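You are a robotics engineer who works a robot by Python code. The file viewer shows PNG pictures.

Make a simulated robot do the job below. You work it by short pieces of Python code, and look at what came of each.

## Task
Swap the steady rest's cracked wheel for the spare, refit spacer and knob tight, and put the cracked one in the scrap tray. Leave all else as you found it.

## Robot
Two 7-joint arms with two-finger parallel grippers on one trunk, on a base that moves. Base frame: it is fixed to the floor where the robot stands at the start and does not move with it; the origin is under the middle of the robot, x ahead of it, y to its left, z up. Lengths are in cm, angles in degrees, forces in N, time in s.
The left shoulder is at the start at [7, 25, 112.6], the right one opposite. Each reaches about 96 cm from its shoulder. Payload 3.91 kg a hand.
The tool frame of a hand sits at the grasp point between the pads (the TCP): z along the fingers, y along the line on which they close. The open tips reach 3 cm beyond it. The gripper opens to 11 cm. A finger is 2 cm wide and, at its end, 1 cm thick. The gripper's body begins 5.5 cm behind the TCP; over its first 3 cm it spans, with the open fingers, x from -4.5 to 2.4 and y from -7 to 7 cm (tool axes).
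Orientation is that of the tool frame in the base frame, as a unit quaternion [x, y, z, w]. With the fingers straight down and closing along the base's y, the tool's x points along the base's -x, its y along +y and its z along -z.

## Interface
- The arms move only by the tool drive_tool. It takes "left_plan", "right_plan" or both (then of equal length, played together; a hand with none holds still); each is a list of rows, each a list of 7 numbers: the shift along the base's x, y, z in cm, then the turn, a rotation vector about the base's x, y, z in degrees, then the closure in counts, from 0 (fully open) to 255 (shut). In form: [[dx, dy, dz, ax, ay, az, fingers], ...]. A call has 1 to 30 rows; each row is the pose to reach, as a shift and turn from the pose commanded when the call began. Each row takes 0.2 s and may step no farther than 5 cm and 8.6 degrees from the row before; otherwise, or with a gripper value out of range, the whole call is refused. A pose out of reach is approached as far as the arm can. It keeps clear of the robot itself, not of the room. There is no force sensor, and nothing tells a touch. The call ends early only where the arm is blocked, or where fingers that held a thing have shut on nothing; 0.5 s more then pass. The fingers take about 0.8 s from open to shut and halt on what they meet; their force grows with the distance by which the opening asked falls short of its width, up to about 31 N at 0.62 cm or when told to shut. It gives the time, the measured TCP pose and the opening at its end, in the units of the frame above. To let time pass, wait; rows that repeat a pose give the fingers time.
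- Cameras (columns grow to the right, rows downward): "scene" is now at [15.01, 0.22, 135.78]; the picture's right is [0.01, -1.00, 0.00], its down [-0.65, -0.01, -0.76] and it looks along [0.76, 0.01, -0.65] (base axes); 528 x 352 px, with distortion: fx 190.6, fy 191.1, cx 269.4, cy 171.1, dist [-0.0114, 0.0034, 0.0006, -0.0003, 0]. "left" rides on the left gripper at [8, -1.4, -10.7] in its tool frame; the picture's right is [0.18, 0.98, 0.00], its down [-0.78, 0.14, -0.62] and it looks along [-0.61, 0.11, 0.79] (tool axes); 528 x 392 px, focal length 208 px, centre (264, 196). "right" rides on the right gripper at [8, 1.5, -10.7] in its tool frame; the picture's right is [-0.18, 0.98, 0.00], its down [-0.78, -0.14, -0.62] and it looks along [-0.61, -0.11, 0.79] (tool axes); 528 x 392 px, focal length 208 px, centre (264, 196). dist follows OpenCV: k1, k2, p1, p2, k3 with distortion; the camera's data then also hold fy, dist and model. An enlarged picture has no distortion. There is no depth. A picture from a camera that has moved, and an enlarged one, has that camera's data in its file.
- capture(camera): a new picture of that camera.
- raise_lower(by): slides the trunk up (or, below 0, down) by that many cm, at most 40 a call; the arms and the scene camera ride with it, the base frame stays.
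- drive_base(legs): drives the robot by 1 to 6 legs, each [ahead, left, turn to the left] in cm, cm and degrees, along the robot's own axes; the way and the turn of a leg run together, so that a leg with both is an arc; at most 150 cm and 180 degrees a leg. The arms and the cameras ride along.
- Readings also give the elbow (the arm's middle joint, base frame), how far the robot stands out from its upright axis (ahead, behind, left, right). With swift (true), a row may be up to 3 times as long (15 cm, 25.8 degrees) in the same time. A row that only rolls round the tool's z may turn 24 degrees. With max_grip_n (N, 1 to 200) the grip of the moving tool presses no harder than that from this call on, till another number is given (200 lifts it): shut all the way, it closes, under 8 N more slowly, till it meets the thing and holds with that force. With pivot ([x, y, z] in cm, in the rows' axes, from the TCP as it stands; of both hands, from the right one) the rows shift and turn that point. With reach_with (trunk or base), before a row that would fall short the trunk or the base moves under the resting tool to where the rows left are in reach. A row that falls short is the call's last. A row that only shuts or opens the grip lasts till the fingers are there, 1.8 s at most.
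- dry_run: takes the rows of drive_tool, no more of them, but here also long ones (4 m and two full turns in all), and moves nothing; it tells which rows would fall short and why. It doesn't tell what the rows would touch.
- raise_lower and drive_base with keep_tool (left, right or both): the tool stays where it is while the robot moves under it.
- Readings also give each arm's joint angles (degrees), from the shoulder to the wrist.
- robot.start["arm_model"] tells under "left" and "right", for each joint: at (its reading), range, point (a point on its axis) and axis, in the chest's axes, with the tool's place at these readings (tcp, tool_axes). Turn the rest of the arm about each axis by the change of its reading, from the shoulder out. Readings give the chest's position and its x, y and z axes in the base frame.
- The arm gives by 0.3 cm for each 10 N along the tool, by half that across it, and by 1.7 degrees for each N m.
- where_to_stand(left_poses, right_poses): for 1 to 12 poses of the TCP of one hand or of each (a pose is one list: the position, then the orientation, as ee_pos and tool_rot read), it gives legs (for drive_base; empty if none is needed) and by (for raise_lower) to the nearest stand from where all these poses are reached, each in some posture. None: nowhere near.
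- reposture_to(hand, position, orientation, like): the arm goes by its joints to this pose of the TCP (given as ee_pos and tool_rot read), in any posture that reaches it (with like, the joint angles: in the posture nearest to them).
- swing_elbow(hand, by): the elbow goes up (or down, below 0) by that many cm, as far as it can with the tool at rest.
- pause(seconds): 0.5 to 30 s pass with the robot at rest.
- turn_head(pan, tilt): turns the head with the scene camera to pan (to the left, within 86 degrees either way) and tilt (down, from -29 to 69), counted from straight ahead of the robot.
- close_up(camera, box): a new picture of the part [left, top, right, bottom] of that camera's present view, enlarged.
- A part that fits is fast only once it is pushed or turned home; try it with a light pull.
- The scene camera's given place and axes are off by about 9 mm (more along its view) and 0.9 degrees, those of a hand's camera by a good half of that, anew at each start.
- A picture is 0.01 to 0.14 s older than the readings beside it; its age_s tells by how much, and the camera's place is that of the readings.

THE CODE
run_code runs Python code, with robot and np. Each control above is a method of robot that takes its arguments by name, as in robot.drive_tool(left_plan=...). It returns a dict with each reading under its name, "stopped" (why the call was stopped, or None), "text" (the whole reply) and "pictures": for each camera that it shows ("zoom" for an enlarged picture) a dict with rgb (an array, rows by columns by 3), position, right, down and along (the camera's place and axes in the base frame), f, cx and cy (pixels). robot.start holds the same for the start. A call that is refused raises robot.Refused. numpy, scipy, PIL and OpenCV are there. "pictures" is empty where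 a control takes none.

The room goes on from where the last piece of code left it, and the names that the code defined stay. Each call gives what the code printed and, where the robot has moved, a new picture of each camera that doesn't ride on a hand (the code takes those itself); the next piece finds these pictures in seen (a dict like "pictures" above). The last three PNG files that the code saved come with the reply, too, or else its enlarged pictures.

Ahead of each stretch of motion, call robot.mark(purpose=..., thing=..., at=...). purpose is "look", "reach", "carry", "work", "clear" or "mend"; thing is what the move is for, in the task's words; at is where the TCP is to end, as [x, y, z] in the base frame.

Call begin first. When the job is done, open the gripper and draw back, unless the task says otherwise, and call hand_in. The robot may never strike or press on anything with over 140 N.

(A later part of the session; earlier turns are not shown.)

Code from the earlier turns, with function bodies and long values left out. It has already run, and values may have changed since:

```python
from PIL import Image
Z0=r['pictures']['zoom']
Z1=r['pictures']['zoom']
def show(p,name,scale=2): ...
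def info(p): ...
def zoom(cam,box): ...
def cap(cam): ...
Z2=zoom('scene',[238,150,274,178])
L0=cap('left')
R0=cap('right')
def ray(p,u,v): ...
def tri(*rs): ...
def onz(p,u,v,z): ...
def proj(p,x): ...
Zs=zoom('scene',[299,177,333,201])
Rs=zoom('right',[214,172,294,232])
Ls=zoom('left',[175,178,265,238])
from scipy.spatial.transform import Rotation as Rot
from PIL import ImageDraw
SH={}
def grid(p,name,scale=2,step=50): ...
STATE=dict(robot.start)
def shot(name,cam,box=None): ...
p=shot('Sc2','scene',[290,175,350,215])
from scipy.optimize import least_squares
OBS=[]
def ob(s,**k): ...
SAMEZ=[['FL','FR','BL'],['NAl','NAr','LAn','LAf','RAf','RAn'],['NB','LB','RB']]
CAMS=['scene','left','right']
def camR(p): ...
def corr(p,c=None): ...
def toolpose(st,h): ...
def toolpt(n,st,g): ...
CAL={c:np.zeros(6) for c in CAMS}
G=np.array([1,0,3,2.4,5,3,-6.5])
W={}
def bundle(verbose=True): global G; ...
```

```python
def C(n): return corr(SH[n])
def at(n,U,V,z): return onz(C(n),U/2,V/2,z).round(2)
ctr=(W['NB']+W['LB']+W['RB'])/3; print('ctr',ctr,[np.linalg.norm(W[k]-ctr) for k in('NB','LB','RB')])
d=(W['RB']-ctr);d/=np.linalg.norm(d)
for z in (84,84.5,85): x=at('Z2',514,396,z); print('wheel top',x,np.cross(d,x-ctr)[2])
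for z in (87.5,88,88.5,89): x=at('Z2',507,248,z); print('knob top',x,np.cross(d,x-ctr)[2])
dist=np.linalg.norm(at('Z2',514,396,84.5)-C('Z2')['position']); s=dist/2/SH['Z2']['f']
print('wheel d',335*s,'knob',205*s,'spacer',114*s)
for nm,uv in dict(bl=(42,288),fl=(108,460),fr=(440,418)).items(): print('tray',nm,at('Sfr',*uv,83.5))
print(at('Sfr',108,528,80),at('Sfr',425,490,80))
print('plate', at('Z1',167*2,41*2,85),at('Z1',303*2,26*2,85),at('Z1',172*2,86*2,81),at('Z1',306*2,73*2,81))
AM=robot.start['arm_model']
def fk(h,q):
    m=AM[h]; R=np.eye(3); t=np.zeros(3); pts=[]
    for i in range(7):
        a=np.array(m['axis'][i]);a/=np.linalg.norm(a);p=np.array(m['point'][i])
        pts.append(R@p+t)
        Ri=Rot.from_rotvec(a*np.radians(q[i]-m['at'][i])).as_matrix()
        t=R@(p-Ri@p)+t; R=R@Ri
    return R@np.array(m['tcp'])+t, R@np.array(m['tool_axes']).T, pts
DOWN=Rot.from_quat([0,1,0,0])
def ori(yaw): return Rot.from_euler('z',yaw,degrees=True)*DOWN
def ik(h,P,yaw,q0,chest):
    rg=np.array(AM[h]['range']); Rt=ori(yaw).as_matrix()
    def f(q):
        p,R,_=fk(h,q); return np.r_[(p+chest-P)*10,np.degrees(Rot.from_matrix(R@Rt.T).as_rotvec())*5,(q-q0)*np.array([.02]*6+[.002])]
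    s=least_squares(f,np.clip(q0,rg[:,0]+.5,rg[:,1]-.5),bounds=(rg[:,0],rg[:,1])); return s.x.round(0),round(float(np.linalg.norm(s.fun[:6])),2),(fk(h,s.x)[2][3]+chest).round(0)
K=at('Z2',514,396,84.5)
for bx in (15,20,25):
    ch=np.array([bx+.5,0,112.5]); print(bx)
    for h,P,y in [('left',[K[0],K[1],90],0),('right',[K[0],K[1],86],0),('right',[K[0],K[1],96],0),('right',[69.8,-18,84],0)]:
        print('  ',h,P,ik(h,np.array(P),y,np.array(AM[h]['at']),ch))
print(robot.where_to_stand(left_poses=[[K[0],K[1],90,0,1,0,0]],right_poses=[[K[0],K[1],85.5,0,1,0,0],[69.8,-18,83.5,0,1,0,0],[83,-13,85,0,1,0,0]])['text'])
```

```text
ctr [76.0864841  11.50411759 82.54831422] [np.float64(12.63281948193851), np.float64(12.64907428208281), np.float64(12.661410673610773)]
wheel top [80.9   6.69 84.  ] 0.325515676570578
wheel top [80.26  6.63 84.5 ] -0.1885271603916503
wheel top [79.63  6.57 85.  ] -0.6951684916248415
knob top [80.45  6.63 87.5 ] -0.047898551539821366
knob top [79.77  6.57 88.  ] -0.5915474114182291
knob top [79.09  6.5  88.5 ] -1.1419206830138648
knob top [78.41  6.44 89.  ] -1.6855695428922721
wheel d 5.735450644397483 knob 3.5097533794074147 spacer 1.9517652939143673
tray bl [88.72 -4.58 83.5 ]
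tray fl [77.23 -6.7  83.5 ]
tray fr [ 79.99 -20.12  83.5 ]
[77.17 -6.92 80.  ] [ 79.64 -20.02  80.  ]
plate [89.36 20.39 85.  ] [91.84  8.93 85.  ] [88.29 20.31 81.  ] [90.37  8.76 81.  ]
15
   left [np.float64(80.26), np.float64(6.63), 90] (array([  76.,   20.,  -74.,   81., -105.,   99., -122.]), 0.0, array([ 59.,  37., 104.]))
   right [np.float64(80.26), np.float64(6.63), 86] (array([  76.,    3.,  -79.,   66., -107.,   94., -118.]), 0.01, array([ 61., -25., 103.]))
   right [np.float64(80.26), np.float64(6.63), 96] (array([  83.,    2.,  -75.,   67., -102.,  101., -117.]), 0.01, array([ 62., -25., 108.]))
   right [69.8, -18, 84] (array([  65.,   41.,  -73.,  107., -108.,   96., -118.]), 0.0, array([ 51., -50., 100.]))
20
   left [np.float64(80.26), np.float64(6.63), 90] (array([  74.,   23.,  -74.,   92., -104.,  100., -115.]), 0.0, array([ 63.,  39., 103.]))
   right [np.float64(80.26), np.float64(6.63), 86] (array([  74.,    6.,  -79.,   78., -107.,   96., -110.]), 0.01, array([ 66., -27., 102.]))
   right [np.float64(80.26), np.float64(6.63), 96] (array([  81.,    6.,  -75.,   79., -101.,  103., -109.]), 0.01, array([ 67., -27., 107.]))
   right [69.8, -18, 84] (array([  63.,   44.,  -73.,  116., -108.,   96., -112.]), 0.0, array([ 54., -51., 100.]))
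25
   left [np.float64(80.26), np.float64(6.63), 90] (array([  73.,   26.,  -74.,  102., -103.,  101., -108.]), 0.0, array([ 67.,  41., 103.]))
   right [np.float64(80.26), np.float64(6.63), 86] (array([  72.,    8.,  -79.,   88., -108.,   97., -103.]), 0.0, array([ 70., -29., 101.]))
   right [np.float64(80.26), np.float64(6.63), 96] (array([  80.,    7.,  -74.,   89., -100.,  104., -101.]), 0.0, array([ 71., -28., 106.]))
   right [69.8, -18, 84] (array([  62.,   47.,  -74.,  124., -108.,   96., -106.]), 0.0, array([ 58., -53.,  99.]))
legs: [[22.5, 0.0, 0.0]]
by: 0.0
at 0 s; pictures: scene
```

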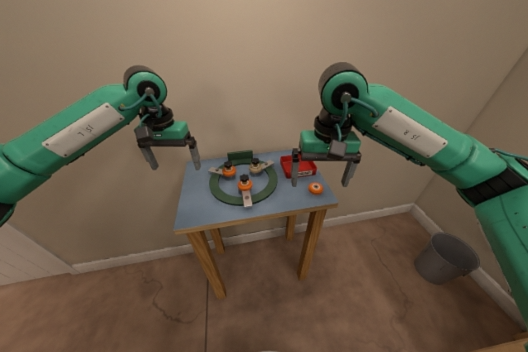

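```python
def upd(r,pr=True):
    for k,v in r.items():
        if k not in('pictures','text'): STATE[k]=v
    if pr: print(r['text'])
    return r
robot.mark(purpose='reach',thing="knob of the cracked wheel",at=[77.1,26.6,104.6])
r=upd(robot.drive_base(legs=[[20,0,0]]))
print(r['pictures'].keys())
p=shot('S1','scene'); print(info(p))
p=shot('L1','left'); show(p,'b.png'); p=shot('R1','right'); show(p,'c.png')
```

```text
t: 2.4
left_ee_pos: [77.54, 26.82, 104.65]
left_tool_rot: [-0.002, 1.0, 0.0, 0.0]
left_width: 10.99
left_joint angles: [82.7, 47.5, -62.9, 103.1, -90.1, 112.1, -125.6]
left_elbow: [55.49, 53.52, 110.1]
right_ee_pos: [69.18, -11.28, 106.76]
right_tool_rot: [-0.002, 1.0, -0.001, -0.001]
right_width: 11.01
right_joint angles: [84.2, 31.4, -61.5, 113.9, -84.2, 115.3, -97.5]
right_elbow: [62.76, -44.0, 109.77]
trunk travel left (down, up): [-56.1, 37.9]
robot x, y, heading: [20.26, 0.3, 0.3]
stands out: [62.8, 29.0, 61.8, 52.3]
chest position: [20.88, 0.09, 112.58]
chest axes: [[1.0, 0.0037, -0.0038], [-0.0037, 1.0, -0.0005], [0.0038, 0.0005, 1.0]]
head pan, tilt: [0.9, 40.2]
dict_keys([])
{'position': array([ 35.43,   0.31, 135.78]), 'right': array([ 0.0188, -0.9998,  0.0005]), 'down': array([-0.6486, -0.0125, -0.761 ]), 'along': array([ 0.7609,  0.014 , -0.6487]), 'f': 190.6, 'cx': 269.4, 'cy': 171.1, 'fy': 191.1, 'dist': array([-0.0114,  0.0034,  0.0006, -0.0003,  0.    ]), 'model': 'radial', 'age_s': 0.015, 'cam': 'scene', 'st': {'stopped': None, 't': 2.4, 'left_ee_pos': [77.54, 26.82, 104.65], 'left_tool_rot': [-0.002, 1.0, 0.0, 0.0], 'left_width': 10.99, 'left_joint angles': [82.7, 47.5, -62.9, 103.1, -90.1, 112.1, -125.6], 'left_elbow': [55.49, 53.52, 110.1], 'right_ee_pos': [69.18, -11.28, 106.76], 'right_tool_rot': [-0.002, 1.0, -0.001, -0.001], 'right_width':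 11.01, 'right_joint angles': [84.2, 31.4, -61.5, 113.9, -84.2, 115.3, -97.5], 'right_elbow': [62.76, -44.0, 109.77], 'trunk travel left (down, up)': [-56.1, 37.9], 'robot x, y, heading': [20.26, 0.3, 0.3], 'stands out': [62.8, 29.0, 61.8, 52.3], 'chest position': [20.88, 0.09, 112.58], 'chest axes': [[1.0, 0.0037, -0.0038], [-0.0037, 1.0, -0.0005], [0.0038, 0.0005, 1.0]], 'head pan, tilt': [0.9, 40.2]}}
at 2 s; pictures: scene, b.png, c.png
```

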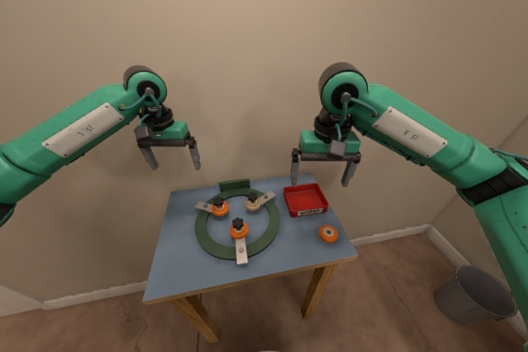

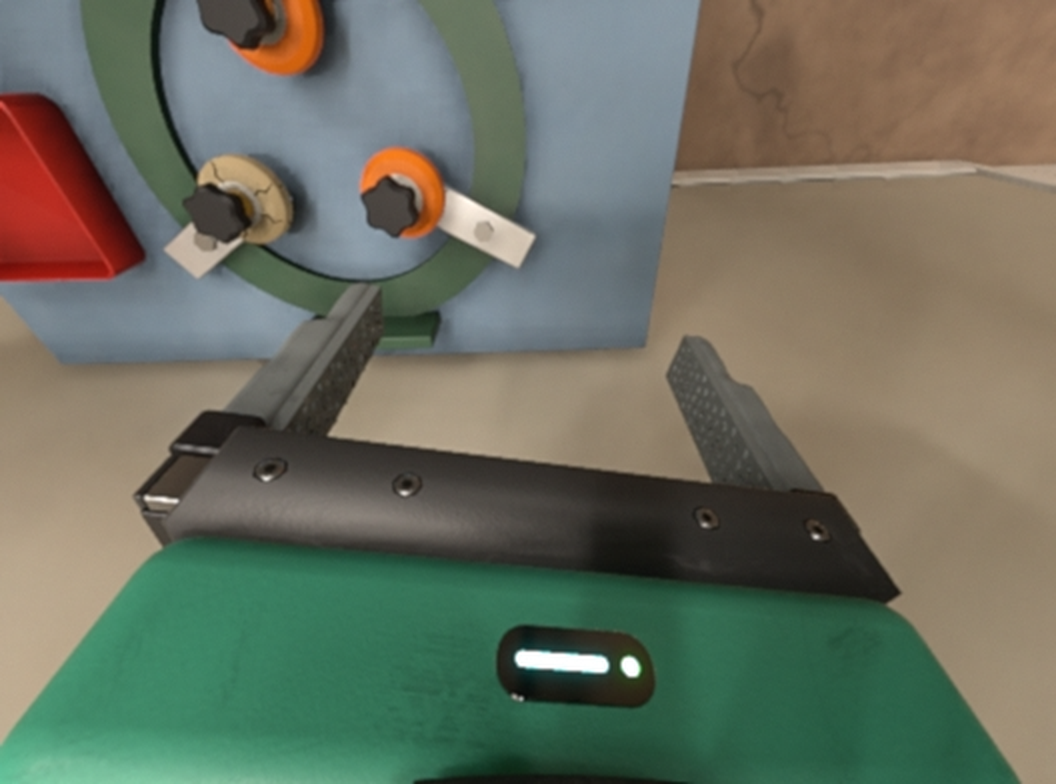

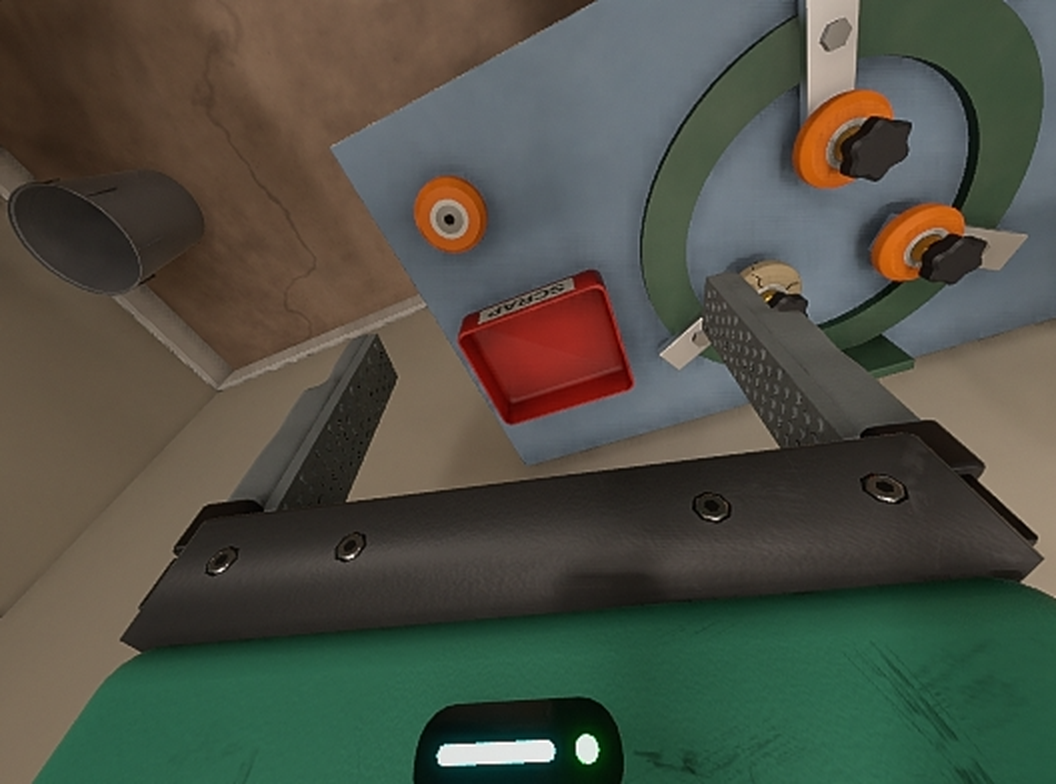

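```python
p=shot('L1a','left',[70,72,162,142]); show(p,'a.png')
p=shot('L1b','left',[170,60,335,184]); show(p,'b.png')
p=shot('S1a','scene',[235,185,281,216]); show(p,'c.png')
```

```text
at 2 s; pictures: a.png, b.png, c.png
```

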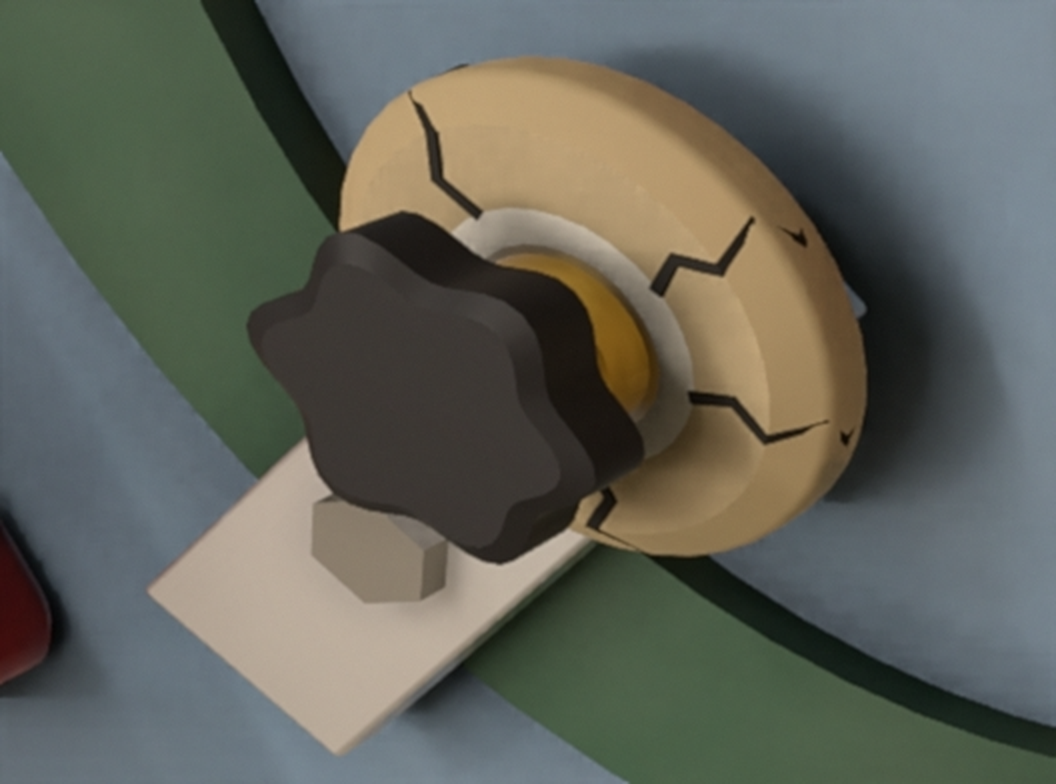

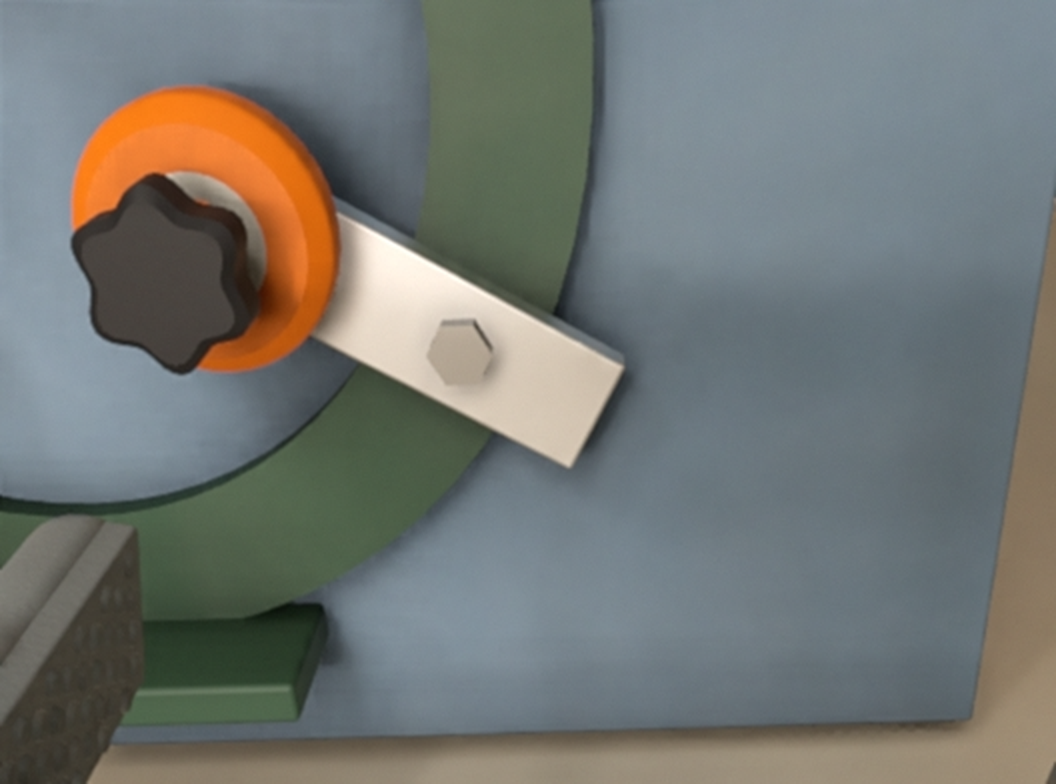

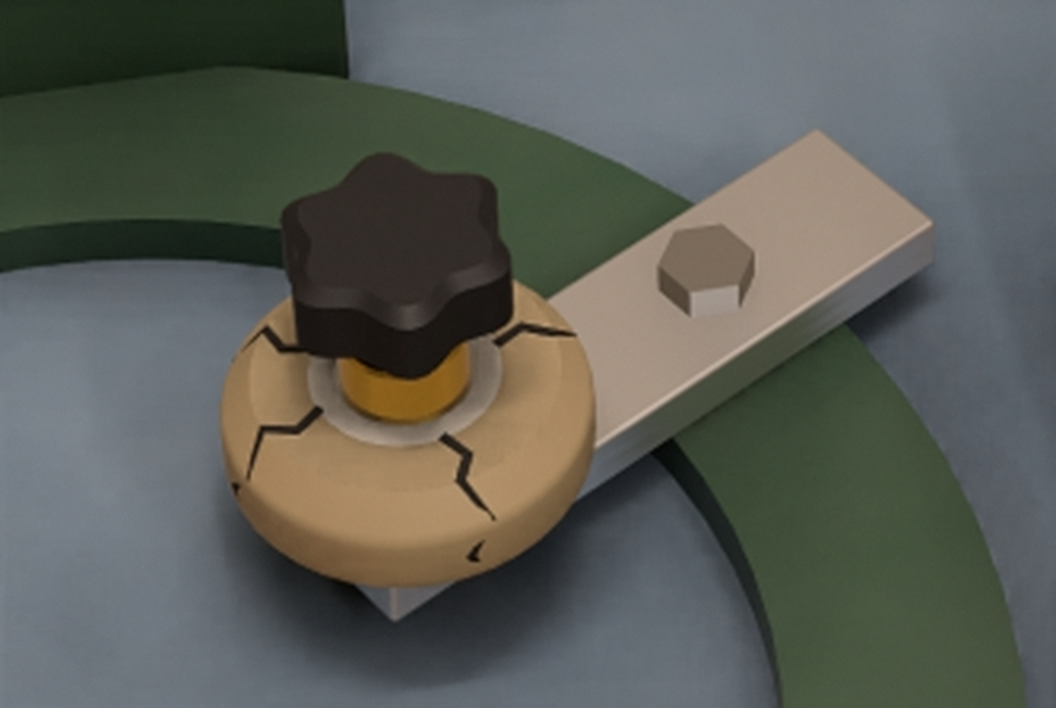

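```python
p=shot('R1a','right',[158,62,252,132]); show(p,'a.png')
p=shot('R1b','right',[320,0,528,196]); show(p,'b.png')
p=shot('S1b','scene',[135,165,365,310]); show(p,'c.png')
```

```text
at 2 s; pictures: a.png, b.png, c.png
```

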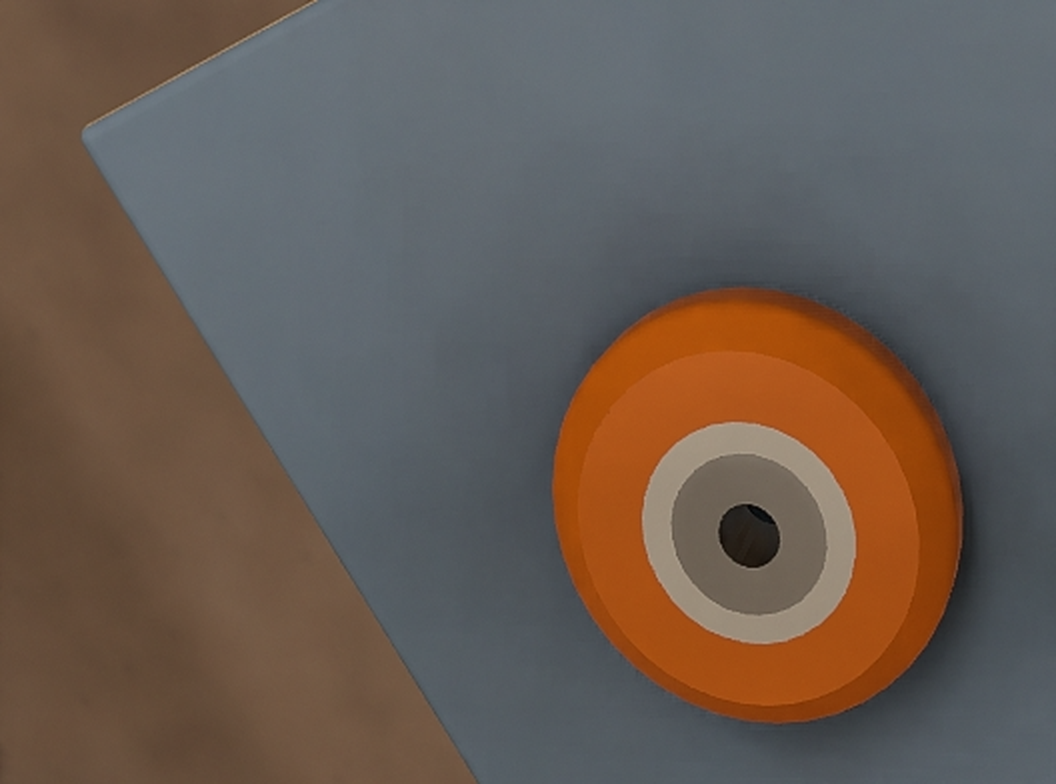

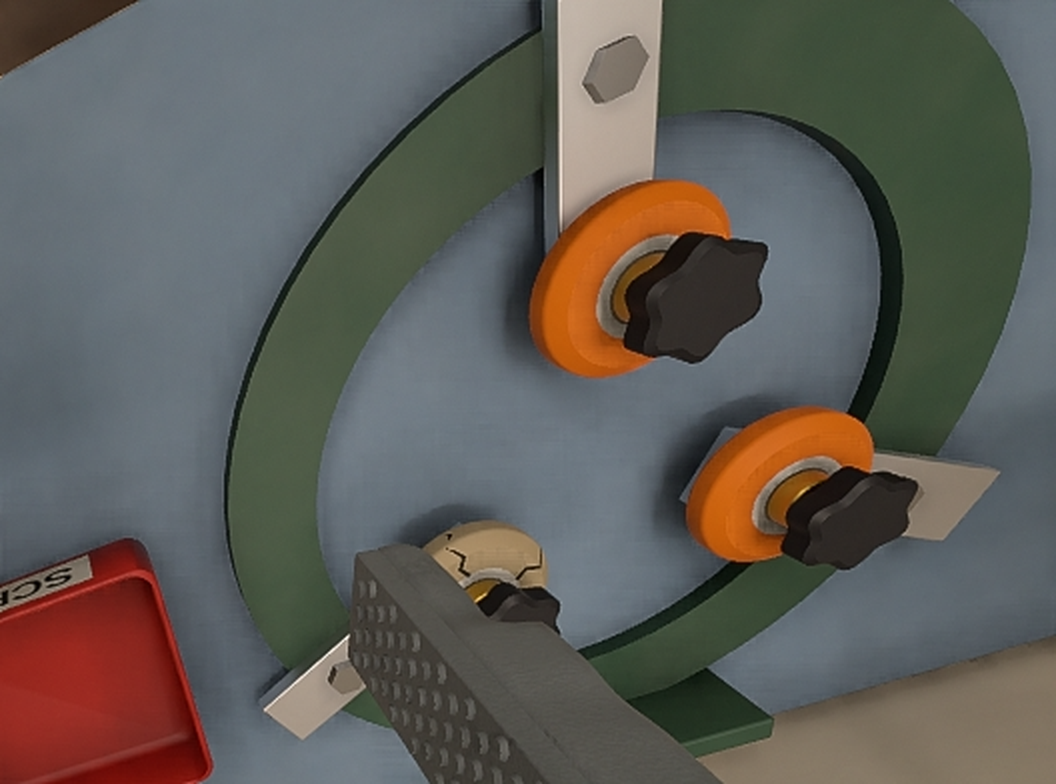

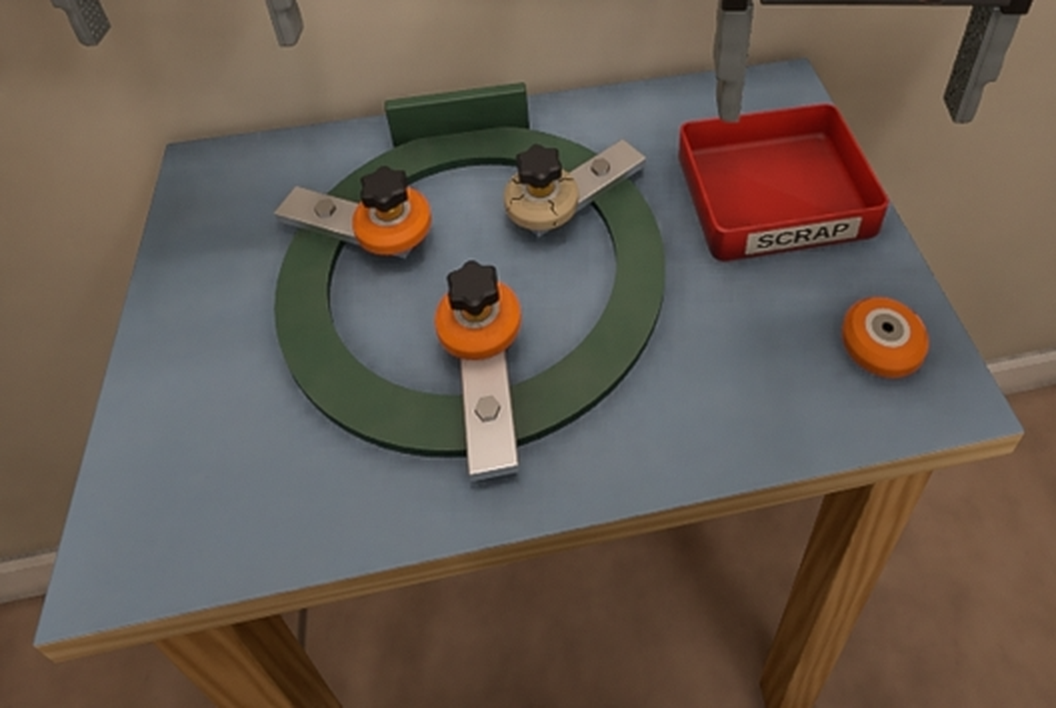

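```python
ob('L1a',RAn=(148,592),RAf=(338,756),RB=(367,553),KT=(411,403),C1=(657,292),C2=(690,397),C3=(479,214))
ob('L1b',LB=(460,355),LAn=(624,367),LAf=(571,468),BL=(972,719))
ob('S1a',RAf=(818,129),RAn=(935,224),RB=(706,257),KT=(396,234),C1=(320,410),C3=(444,436))
ob('Z2',KT=(507,248),C1=(439,422),C3=(550,440))
ob('R1a',FR=(80,130),SP=(749,535))
ob('R1b',NB=(619,68),LAn=(1000,470),LAf=(945,540),RAn=(264,711),RAf=(302,739))
ob('S1b',FL=(34,646),FR=(1024,434),BL=(167,145),SP=(887,327),NAl=(470,474),NAr=(517,466),NB=(487,406),LB=(324,206),LAn=(275,211),LAf=(298,186))
bundle()
def circ(c,r,n=90):
    a=np.linspace(0,2*np.pi,n); return np.array(c)+np.stack([r*np.cos(a),r*np.sin(a),0*a],1)
def overlay(n,curves,fn,scale=2):
    p=C(n); im=Image.fromarray(p['rgb']); im=im.resize((im.width*scale,im.height*scale),Image.LANCZOS); d=ImageDraw.Draw(im)
    cols=['cyan','lime','magenta','yellow','red','white','blue']
    for i,c in enumerate(curves):
        uv=proj(p,np.atleast_2d(c))*scale
        if len(uv)==1:
            u,v=uv[0]; d.line([u-6,v,u+6,v],fill=cols[i%7]); d.line([u,v-6,u,v+6],fill=cols[i%7])
        else: d.line([tuple(x) for x in uv],fill=cols[i%7])
    im.save(fn)
KT=W['KT']
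lob=np.array([at('L1a',u,v,KT[2]) for u,v in [(262,340),(338,265),(497,335),(560,478),(487,545),(330,478)]])
kc=lob.mean(0); print(kc,np.linalg.norm(lob-kc,axis=1),np.degrees(np.arctan2(*(lob-kc)[:,1::-1].T))%60)
lob=np.array([at('S1a',u,v,KT[2]-.25) for u,v in [(281,218),(385,156),(490,184),(510,268),(410,329),(299,301)]])
kc=lob.mean(0); print(kc,np.linalg.norm(lob-kc,axis=1),np.degrees(np.arctan2(*(lob-kc)[:,1::-1].T))%60)
```

```text
cost 76.44275915510723 139
scene [-0.17  0.13  0.64  0.89  0.5   0.1 ] [0.06 0.08 0.05 0.1  0.07 0.06]
left [-0.05  0.1   0.08  0.05 -0.39  0.09] [0.03 0.04 0.05 0.12 0.08 0.07]
right [-0.26  0.08  1.33  0.02 -0.4   0.25] [0.03 0.04 0.05 0.12 0.07 0.07]
G [ 0.96  0.07  2.99  2.32  4.58  2.51 -6.39]
BL [89.13 40.51 79.94] [0.12 0.08 0.09]
C1 [79.89  7.88 84.4 ] [0.08 0.03 0.07]
C2 [-740.22 1254.88 2309.03] [5.98 3.4  2.46]
C3 [79.35  5.96 84.45] [0.08 0.03 0.07]
FL [51.31 32.22 79.94] [0.05 0.04 0.08]
FR [ 63.98 -26.05  79.95] [0.08 0.05 0.08]
KT [80.6   6.62 87.55] [0.08 0.03 0.07]
LAf [82.62 26.71 81.96] [0.09 0.04 0.07]
LAn [79.86 27.57 81.95] [0.08 0.04 0.07]
LB [80.09 23.6  82.58] [0.08 0.04 0.07]
NAl [59.91  9.46 81.97] [0.05 0.03 0.07]
NAr [60.53  6.64 81.97] [0.05 0.03 0.07]
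NB [63.87  8.83 82.58] [0.06 0.03 0.07]
RAf [88.38  0.33 81.96] [0.1  0.04 0.07]
RAn [86.23 -1.62 81.96] [0.1  0.04 0.07]
RB [84.78  2.13 82.6 ] [0.09 0.04 0.07]
SP [ 70.17 -18.09  82.25] [0.08 0.04 0.09]
[80.73833333  6.65666667 87.55      ] [1.54582682 1.53062533 1.53856445 1.55020877 1.54095659 1.53881358] [11.58458605 15.01983032 11.44282901 10.7273963  15.9453959  10.12339215]
[80.68833333  6.61333333 87.3       ] [1.82348948 1.79801202 1.79425395 1.80354666 1.76210496 1.79446758] [15.65892706  9.82030703 12.47775334 13.96005669 11.23553622 12.32738365]
at 2 s; pictures: none, as the robot has not moved
```

```python
OBS[:]=[o for o in OBS if o[1]!='C2']; W.pop('C2')
from scipy.interpolate import PchipInterpolator
def yawof(q):
    R=(Rot.from_quat(q)*DOWN.inv()); e=R.as_euler('ZYX',degrees=True); return e
def cnt(w): return float(np.clip(255*(1-w/11.0),0,255))
CMD={h:dict(p=np.array(STATE[h+'_ee_pos'],float),yaw=float(yawof(STATE[h+'_tool_rot'])[0]),g=0.) for h in('left','right')}
print(CMD)
def rv(dy):
    return [0,0,float(dy)]
AX=np.array([80.67,6.63])
c=CMD['left']; d=np.r_[AX,88.5]-c['p']
rows=[list(d)+rv(-47.5-c['yaw'])+[120]]
for y in range(0,301,30): rows.append(list(d)+rv(y-17.5-c['yaw'])+[120])
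print(robot.dry_run(left_plan=[[float(x) for x in r] for r in rows])['text'])
```

```text
{'left': {'p': array([ 77.54,  26.82, 104.65]), 'yaw': 0.22918281247557193, 'g': 0.0}, 'right': {'p': array([ 69.18, -11.28, 106.76]), 'yaw': 0.22906822229071877, 'g': 0.0}}
every row is in reach
at 2 s; pictures: scene
```

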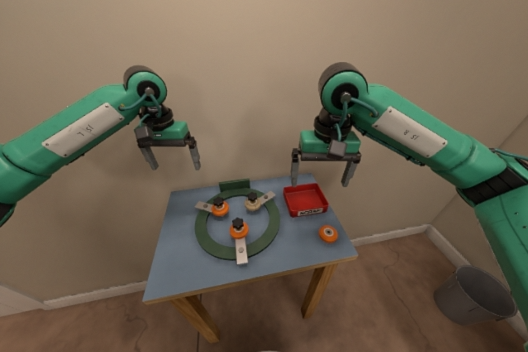

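```python
from scipy.interpolate import BSpline
def path(h,pts,yaw=None,g=None,v=3.5,w=7.5,n=None,gspan=(0,.8),yspan=(0,1)):
    """flowing B-spline from the commanded pose past the control points to the last one; absolute rows"""
    c=CMD[h]; P=np.array([c['p']]+[np.array(p,float) for p in pts]); k=min(2,len(P)-1)
    t=np.r_[[0]*k,np.linspace(0,1,len(P)-k+1),[1]*k]; S=BSpline(t,P,k)(np.linspace(0,1,400))
    L=np.r_[0,np.cumsum(np.linalg.norm(np.diff(S,axis=0),axis=1))]+np.arange(400)*1e-9
    yaw=c['yaw'] if yaw is None else yaw; g=c['g'] if g is None else g
    for m in ([n] if n else range(2,61)):
        u=np.arange(m+1)/m; s=.25*u+.75*(3*u*u-2*u**3)
        X=np.stack([np.interp(s*L[-1],L,S[:,i]) for i in range(3)],1)
        uy=np.clip((u-yspan[0])/(yspan[1]-yspan[0]),0,1); Y=c['yaw']+(yaw-c['yaw'])*(.5*uy+.5*(3*uy*uy-2*uy**3))
        if np.linalg.norm(np.diff(X,axis=0),axis=1).max()<=v and np.abs(np.diff(Y)).max()<=w: break
    Gs=c['g']+(g-c['g'])*np.clip((u-gspan[0])/(gspan[1]-gspan[0]),0,1)
    return [np.r_[X[i],Y[i],Gs[i]] for i in range(1,m+1)]
def rel(h,A):
    c=CMD[h]; return [[float(x) for x in (a[:3]-c['p'])]+[0.,0.,float(a[3]-c['yaw'])]+[int(round(a[4]))] for a in A]
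def rep(h):
    c=CMD[h]; e=yawof(STATE[h+'_tool_rot'])
    print(h,'t',STATE['t'],'cmd',c['p'].round(2),round(c['yaw'],1),'meas',STATE[h+'_ee_pos'],'dyaw',round((e[0]-c['yaw']+180)%360-180,2),'tilt',e[1:].round(2),'w',STATE[h+'_width'],'q',STATE[h+'_joint angles'],'stop',STATE['stopped'])
def play(left=None,right=None,**kw):
    A={h:list(a) for h,a in(('left',left),('right',right)) if a is not None}
    n=max(len(a) for a in A.values())
    for a in A.values(): a+= [a[-1]]*(n-len(a))
    r=upd(robot.drive_tool(**{h+'_plan':rel(h,a) for h,a in A.items()},**kw),False)
    for h,a in A.items():
        CMD[h]=dict(p=np.array(a[-1][:3]),yaw=float(a[-1][3]),g=float(a[-1][4])); rep(h)
    if r['stopped']: print(r['text'])
    global LAST; LAST=r
    return r
def look(name,cam,X,half=44):
    p=cap(cam); p['cam']=cam; u,v=proj(corr(p),X); hh=half*p['rgb'].shape[0]/528
    u=np.clip(u,half,528-half); v=np.clip(v,hh,p['rgb'].shape[0]-hh)
    return shot(name,cam,[u-half,v-hh,u+half,v+hh])
def knobcurve(c,ang,r=1.54,a=.125):
    t=np.linspace(0,2*np.pi,181); rr=r-a+a*np.cos(6*(t-np.radians(ang))); return np.array(c)+np.stack([rr*np.cos(t),rr*np.sin(t),0*t],1)
robot.mark(purpose='reach',thing='knob',at=[AX[0],AX[1],88.5])
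A=path('left',[[AX[0],AX[1],100],[AX[0],AX[1],92]],yaw=-47.5,g=cnt(5.6))
print(len(A))
r=play(left=A); print(r['text'])
shot('L2','left'); show(SH['L2'],'a.png')
look('L2a','left',[*AX,86],50)
overlay('L2a',[knobcurve([*AX,87.55],12.5),circ([*AX,83.3],2.9),[*AX,87.55]],'b.png')
```

```text
10
left t 5.5 cmd [80.67  6.63 92.  ] -47.5 meas [80.71, 6.91, 92.17] dyaw 0.22 tilt [0.3  0.12] w 5.59 q [85.6, 24.9, -85.9, 93.1, -94.1, 92.6, -159.5] stop None
t: 5.5
left_ee_pos: [80.71, 6.91, 92.17]
left_tool_rot: [0.401, 0.916, 0.002, -0.002]
left_width: 5.59
left_joint angles: [85.6, 24.9, -85.9, 93.1, -94.1, 92.6, -159.5]
left_elbow: [64.29, 40.3, 110.01]
right_ee_pos: [69.39, -11.29, 106.71]
right_tool_rot: [-0.002, 1.0, 0.0, -0.001]
right_width: 11.01
right_joint angles: [84.3, 31.5, -61.8, 114.0, -84.2, 115.0, -97.5]
right_elbow: [62.77, -44.06, 110.32]
left joints allow a turn about the tool's z of: [10.0, -330.0]
trunk travel left (down, up): [-56.1, 37.9]
robot x, y, heading: [20.25, 0.3, 0.3]
stands out: [65.9, 29.0, 47.0, 52.5]
chest position: [20.91, -0.02, 112.73]
chest axes: [[1.0, 0.0037, -0.0043], [-0.0037, 1.0, 0.0002], [0.0043, -0.0002, 1.0]]
head pan, tilt: [0.9, 40.2]
at 6 s; pictures: scene, a.png, b.png
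```

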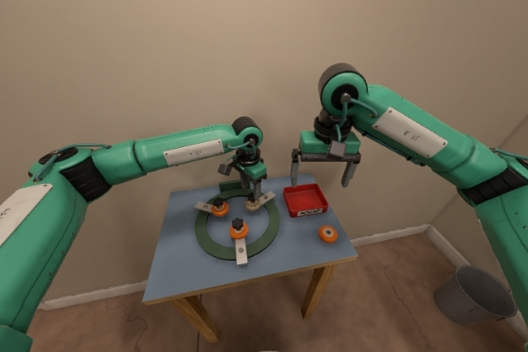

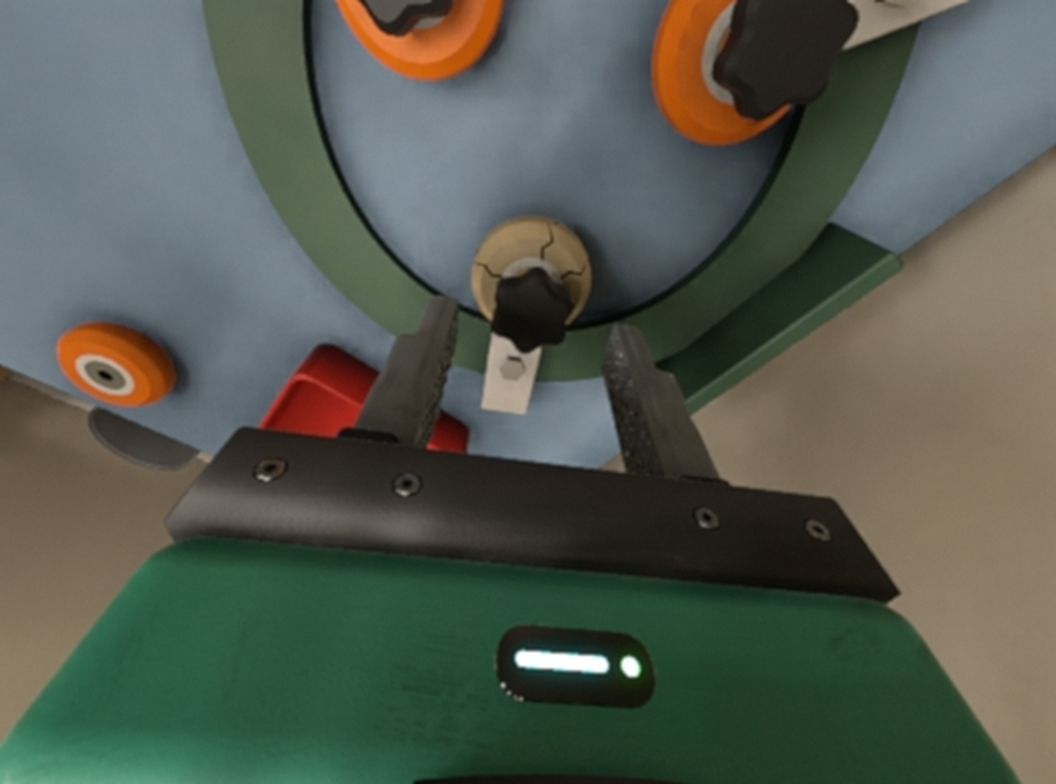

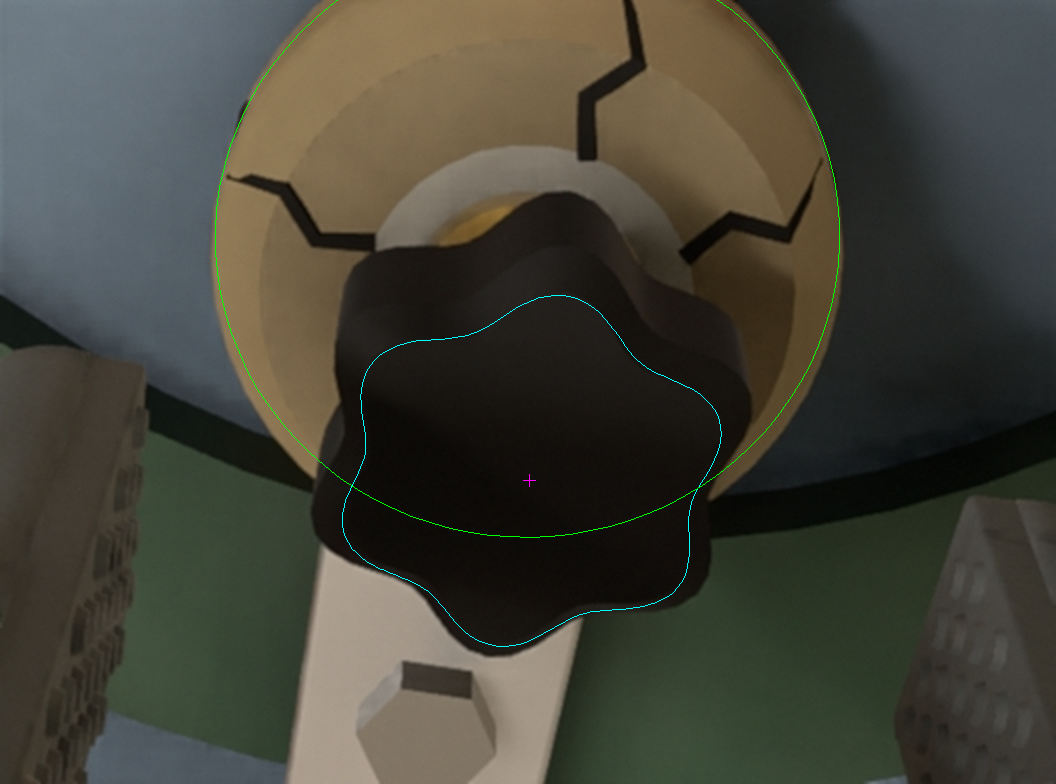

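```python
def mount(n):
    p=SH[n]; P,R=toolpose(p['st'],p['cam']); return R.T@(p['position']-P), R.T@camR(p)
for n in ('L0','L1','L2','L2a','R0','R1'):
    t,R=mount(n); print(n,t.round(2),Rot.from_matrix(R).as_euler('xyz',degrees=True).round(2))
shot('tmp','left'); print(mount('tmp')[0])
look('L2b','left',W['RB'],44); show(SH['L2b'],'a.png')
look('L2c','left',W['SP'],44); show(SH['L2c'],'b.png')
look('S2a','scene',[*AX,87],30); show(SH['S2a'],'c.png')
```

```text
L0 [  7.93  -1.51 -10.64] [-38.01  -0.08  79.73]
L1 [  7.97  -1.39 -10.72] [-37.93   0.01  79.7 ]
L2 [  8.01  -1.68 -10.67] [-37.99  -0.11  79.68]
L2a [  8.01  -1.68 -10.67] [-37.99  -0.11  79.68]
R0 [  8.01   1.45 -10.74] [-37.95   0.01 100.18]
R1 [  7.9    1.51 -10.71] [-37.92   0.   100.29]
[  8.01328438  -1.68250459 -10.67141751]
at 6 s; pictures: a.png, b.png, c.png
```

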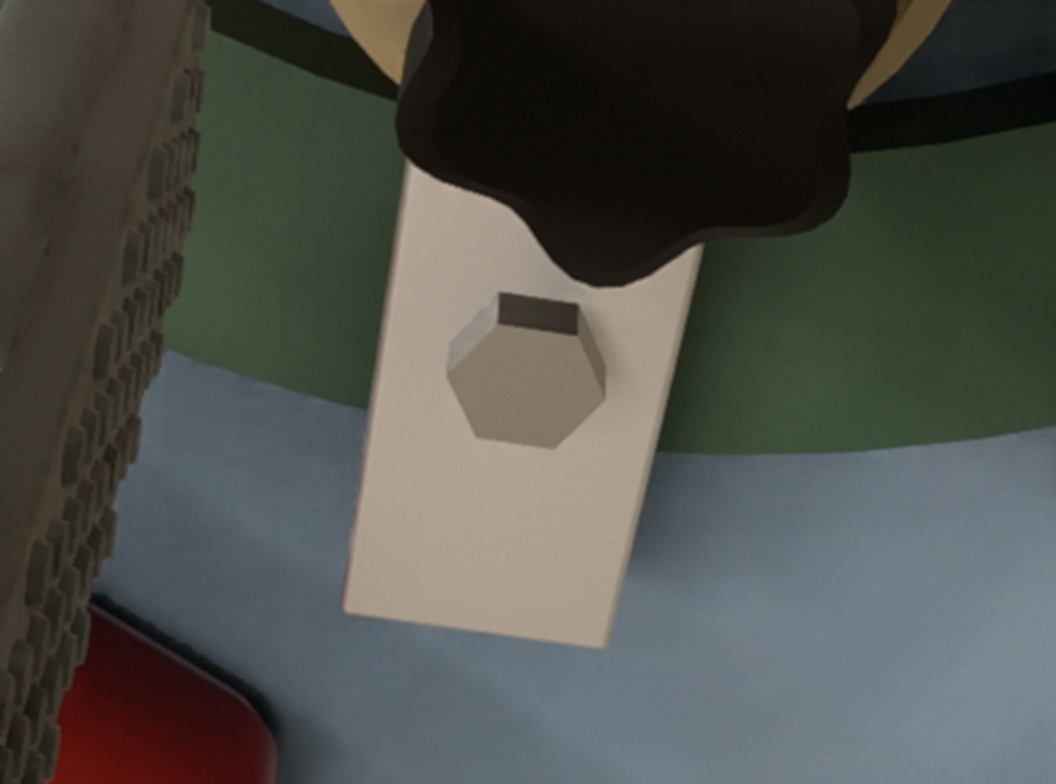

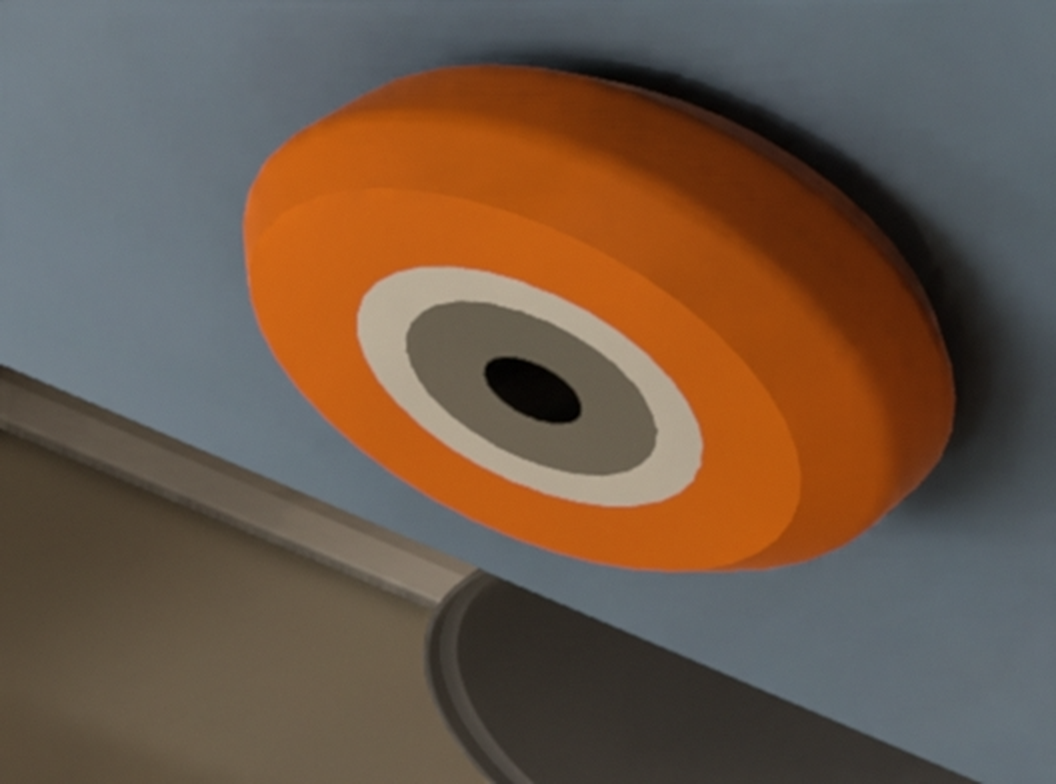

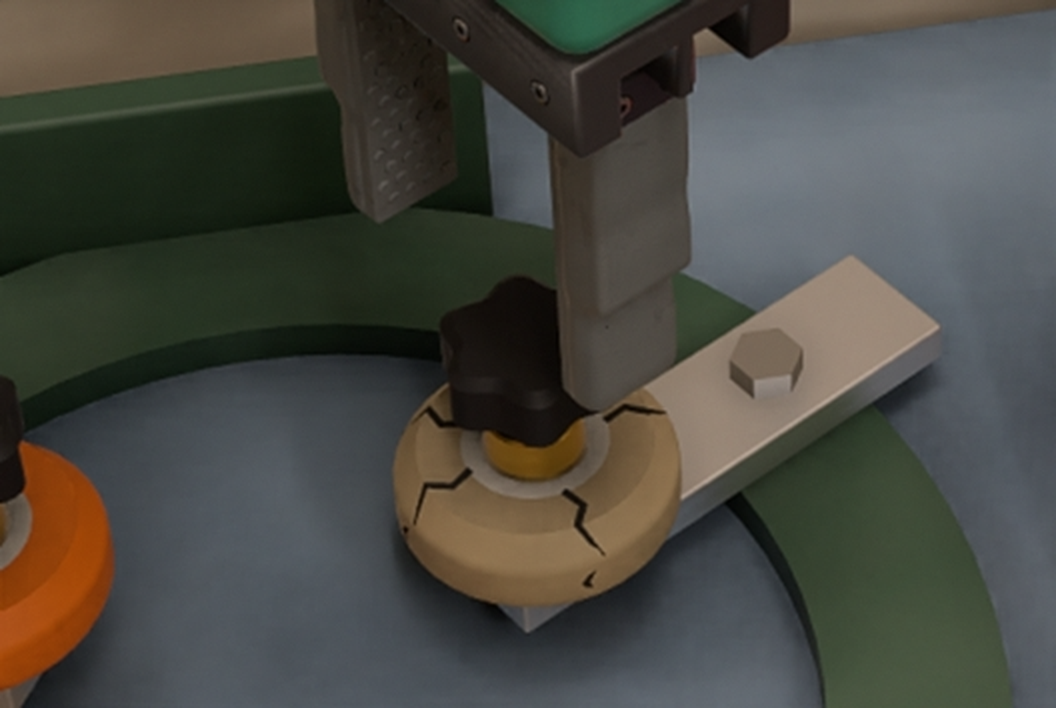

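```python
MNT={'left':(np.array([7.98,-1.44,-10.7]),Rot.from_euler('xyz',[-37.95,0,79.75],degrees=True).as_matrix()),
     'right':(np.array([7.98,1.46,-10.7]),Rot.from_euler('xyz',[-37.95,0,100.25],degrees=True).as_matrix())}
def pictool(p):
    t,Rm=MNT[p['cam']]; R=camR(p)@Rm.T; return np.array(p['position'])-R@t,R
ERR={}
def toolat(h,t,e=None):
    ps=[p for p in SH.values() if p['cam']==h and p['st']['t']==t]
    if ps: P,R=pictool(ps[0])
    else: P,R=toolpose([p for p in SH.values() if p['st']['t']==t][0]['st'],h)
    e=ERR.get((h,t),np.zeros(6)) if e is None else e
    return P+e[:3],Rot.from_rotvec(np.radians(e[3:])).as_matrix()@R
def camfrom(p,P,R,cal):
    t,Rm=MNT[p['cam']]; q=dict(p); q['position']=P+R@t; M=R@Rm; q['right'],q['down'],q['along']=M.T
    return corr(q,cal)
def C(n):
    p=SH[n]; h=p['cam']; t=p['st']['t']
    if h=='scene': return corr(p,CAL[h]+ERR.get((h,t),np.zeros(6)))
    return camfrom(p,*toolat(h,t),CAL[h])
def CT(n):  # camera in the tool frame
    p=SH[n]; return camfrom(p,np.zeros(3),np.eye(3),CAL[p['cam']])
def toolloc(k,wd,g):
    if k[0]=='f': return np.array([g[0]*(1 if k[1]=='p' else -1),(wd/2+g[1])*(1 if k[2]=='p' else -1),g[2]])
    return np.array([g[3],[-g[4],-g[5],g[5],g[4]][int(k[1])-1],g[6]])
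def bundle(verbose=True,only=None):
    global G
    names=sorted({o[1] for o in OBS if o[1][1]!='_'})
    for n in names:
        if n not in W:
            o=[o for o in OBS if o[1]==n][0]; W[n]=onz(C(o[0]),o[2]/2,o[3]/2,83)
    poses=sorted({(SH[o[0]]['cam'],SH[o[0]]['st']['t']) for o in OBS}|{('left' if o[1][0]=='L' else 'right',SH[o[0]]['st']['t']) for o in OBS if o[1][1]=='_'})
    base={p:toolat(*p,np.zeros(6)) for p in poses if p[0]!='scene'}
    x0=np.concatenate([CAL[c] for c in CAMS]+[G]+[W[n] for n in names]+[ERR.get(p,np.zeros(6)) for p in poses])
    def un(x):
        cal={c:x[6*i:6*i+6] for i,c in enumerate(CAMS)}; g=x[18:25]
        w={n:x[25+3*i:28+3*i] for i,n in enumerate(names)}; k=25+3*len(names)
        return cal,g,w,{p:x[k+6*i:k+6*i+6] for i,p in enumerate(poses)}
    def res(x,det=False):
        cal,g,w,e=un(x); r=[]; cc={}
        tp={p:(b[0]+e[p][:3],Rot.from_rotvec(np.radians(e[p][3:])).as_matrix()@b[1]) for p,b in base.items()}
        for s,n,U,V in OBS:
            p0=SH[s]; key=(p0['cam'],p0['st']['t'])
            if s not in cc: cc[s]=corr(p0,cal['scene']+e[key]) if key[0]=='scene' else camfrom(p0,*tp[key],cal[key[0]])
            p=cc[s]
            if n[1]=='_':
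                h='left' if n[0]=='L' else 'right'; P,R=tp[(h,key[1])]; X=P+R@toolloc(n[2:],p0['st'][h+'_width'],g)
            else: X=w[n]
            d=proj(p,X)*2-[U,V]; sg=np.hypot(1.3,0.015*2*p['f']/np.linalg.norm(X-p['position']))
            if det and np.abs(d/sg).max()>2.2: print('  big',s,n,d.round(1))
            r+=list(d/sg)
        for grp in SAMEZ:
            zs=np.array([w[n][2] for n in grp if n in w]); r+=list((zs-zs.mean())/0.02)
        for c in CAMS: r+=list(cal[c]/((1 if c=='scene' else .55)*np.array([.6,.6,1.2,.6,.6,.6])))
        r+=list((g[:3]-[1,0,3])/[.05,.08,.04])
        for p in poses: r+=list(e[p]/[.06,.06,.06,.08,.08,.08])
        return np.array(r)
    s=least_squares(res,x0,max_nfev=12); cal,G,w,e=un(s.x); CAL.update(cal); W.update(w); ERR.update(e)
    Cv=np.sqrt(np.diag(np.linalg.pinv(s.jac.T@s.jac))); sc,sg,sw,_=un(Cv)
    res(s.x,True); print('cost',round(2*s.cost,1),len(s.fun)-len(s.x))
    if verbose:
        for c in CAMS: print(c,CAL[c].round(2),sc[c].round(2))
        print('G',G.round(2))
        for n in names:
            if only is None or n in only: print(n,W[n].round(2),sw[n].round(2))
        for p in poses: print(p,ERR[p].round(2),toolat(*p)[0].round(2) if p[0]!='scene' else '')
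ob('L2a',C1=(587,160),C3=(374,242),C2=(686,258)); ob('L1a',C2=(690,397))
ob('L2b',RB=(526,386),RAn=(342,613),RAf=(609,649))
ob('L2c',SP=(533,390))
ob('S2a',RB=(766,352),RAf=(852,254),RAn=(942,326),C1=(469,471),C3=(565,491),L_fpp=(378,222),L_fmp=(457,178))
bundle()
```

```text
cost 74.0 167
scene [-0.15  0.14  0.56  0.89  0.56  0.21] [0.08 0.1  0.1  0.09 0.08 0.07]
left [-0.1   0.16  0.11  0.05 -0.47  0.18] [0.02 0.04 0.05 0.1  0.06 0.05]
right [-0.28  0.1   1.26  0.03 -0.48  0.34] [0.02 0.04 0.05 0.1  0.06 0.05]
G [ 0.96  0.08  3.    2.32  4.59  2.52 -6.41]
BL [89.23 40.43 79.95] [0.1  0.08 0.08]
C1 [79.92  7.79 84.4 ] [0.05 0.04 0.07]
C2 [81.13  7.97 84.48] [0.06 0.05 0.1 ]
C3 [79.38  5.87 84.44] [0.05 0.04 0.07]
FL [51.35 32.23 79.95] [0.05 0.06 0.08]
FR [ 63.9  -26.12  79.96] [0.06 0.06 0.08]
KT [80.63  6.54 87.55] [0.05 0.04 0.07]
LAf [82.7  26.64 81.96] [0.06 0.05 0.07]
LAn [79.93 27.51 81.94] [0.06 0.05 0.07]
LB [80.14 23.53 82.59] [0.06 0.05 0.07]
NAl [59.92  9.4  81.96] [0.04 0.04 0.07]
NAr [60.53  6.58 81.96] [0.04 0.04 0.07]
NB [63.89  8.78 82.59] [0.05 0.04 0.07]
RAf [88.42  0.23 81.94] [0.06 0.04 0.07]
RAn [86.25 -1.73 81.95] [0.06 0.04 0.07]
RB [84.79  2.04 82.61] [0.06 0.04 0.07]
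SP [ 70.14 -18.18  82.22] [0.06 0.05 0.07]
('left', 0.0) [0.02 0.06 0.08 0.03 0.01 0.02] [ 57.22  26.56 104.64]
('left', 2.4) [-0.04 -0.04 -0.04 -0.02  0.05 -0.03] [ 77.51  26.83 104.63]
('left', 5.5) [ 0.03  0.02  0.05  0.01 -0.02 -0.04] [80.53  6.78 92.2 ]
('right', 0.0) [-0.   -0.08 -0.09 -0.04 -0.05  0.01] [ 48.79 -11.49 106.74]
('right', 2.4) [ 0.    0.03 -0.01  0.02  0.01  0.01] [ 69.26 -11.2  106.75]
('scene', 0.0) [-0.01  0.01  0.01  0.03  0.02  0.02] 
('scene', 2.4) [ 0.   -0.01 -0.02 -0.   -0.01 -0.02] 
('scene', 5.5) [ 0.    0.01  0.01 -0.01  0.   -0.  ]
at 6 s; pictures: none, as the robot has not moved
```

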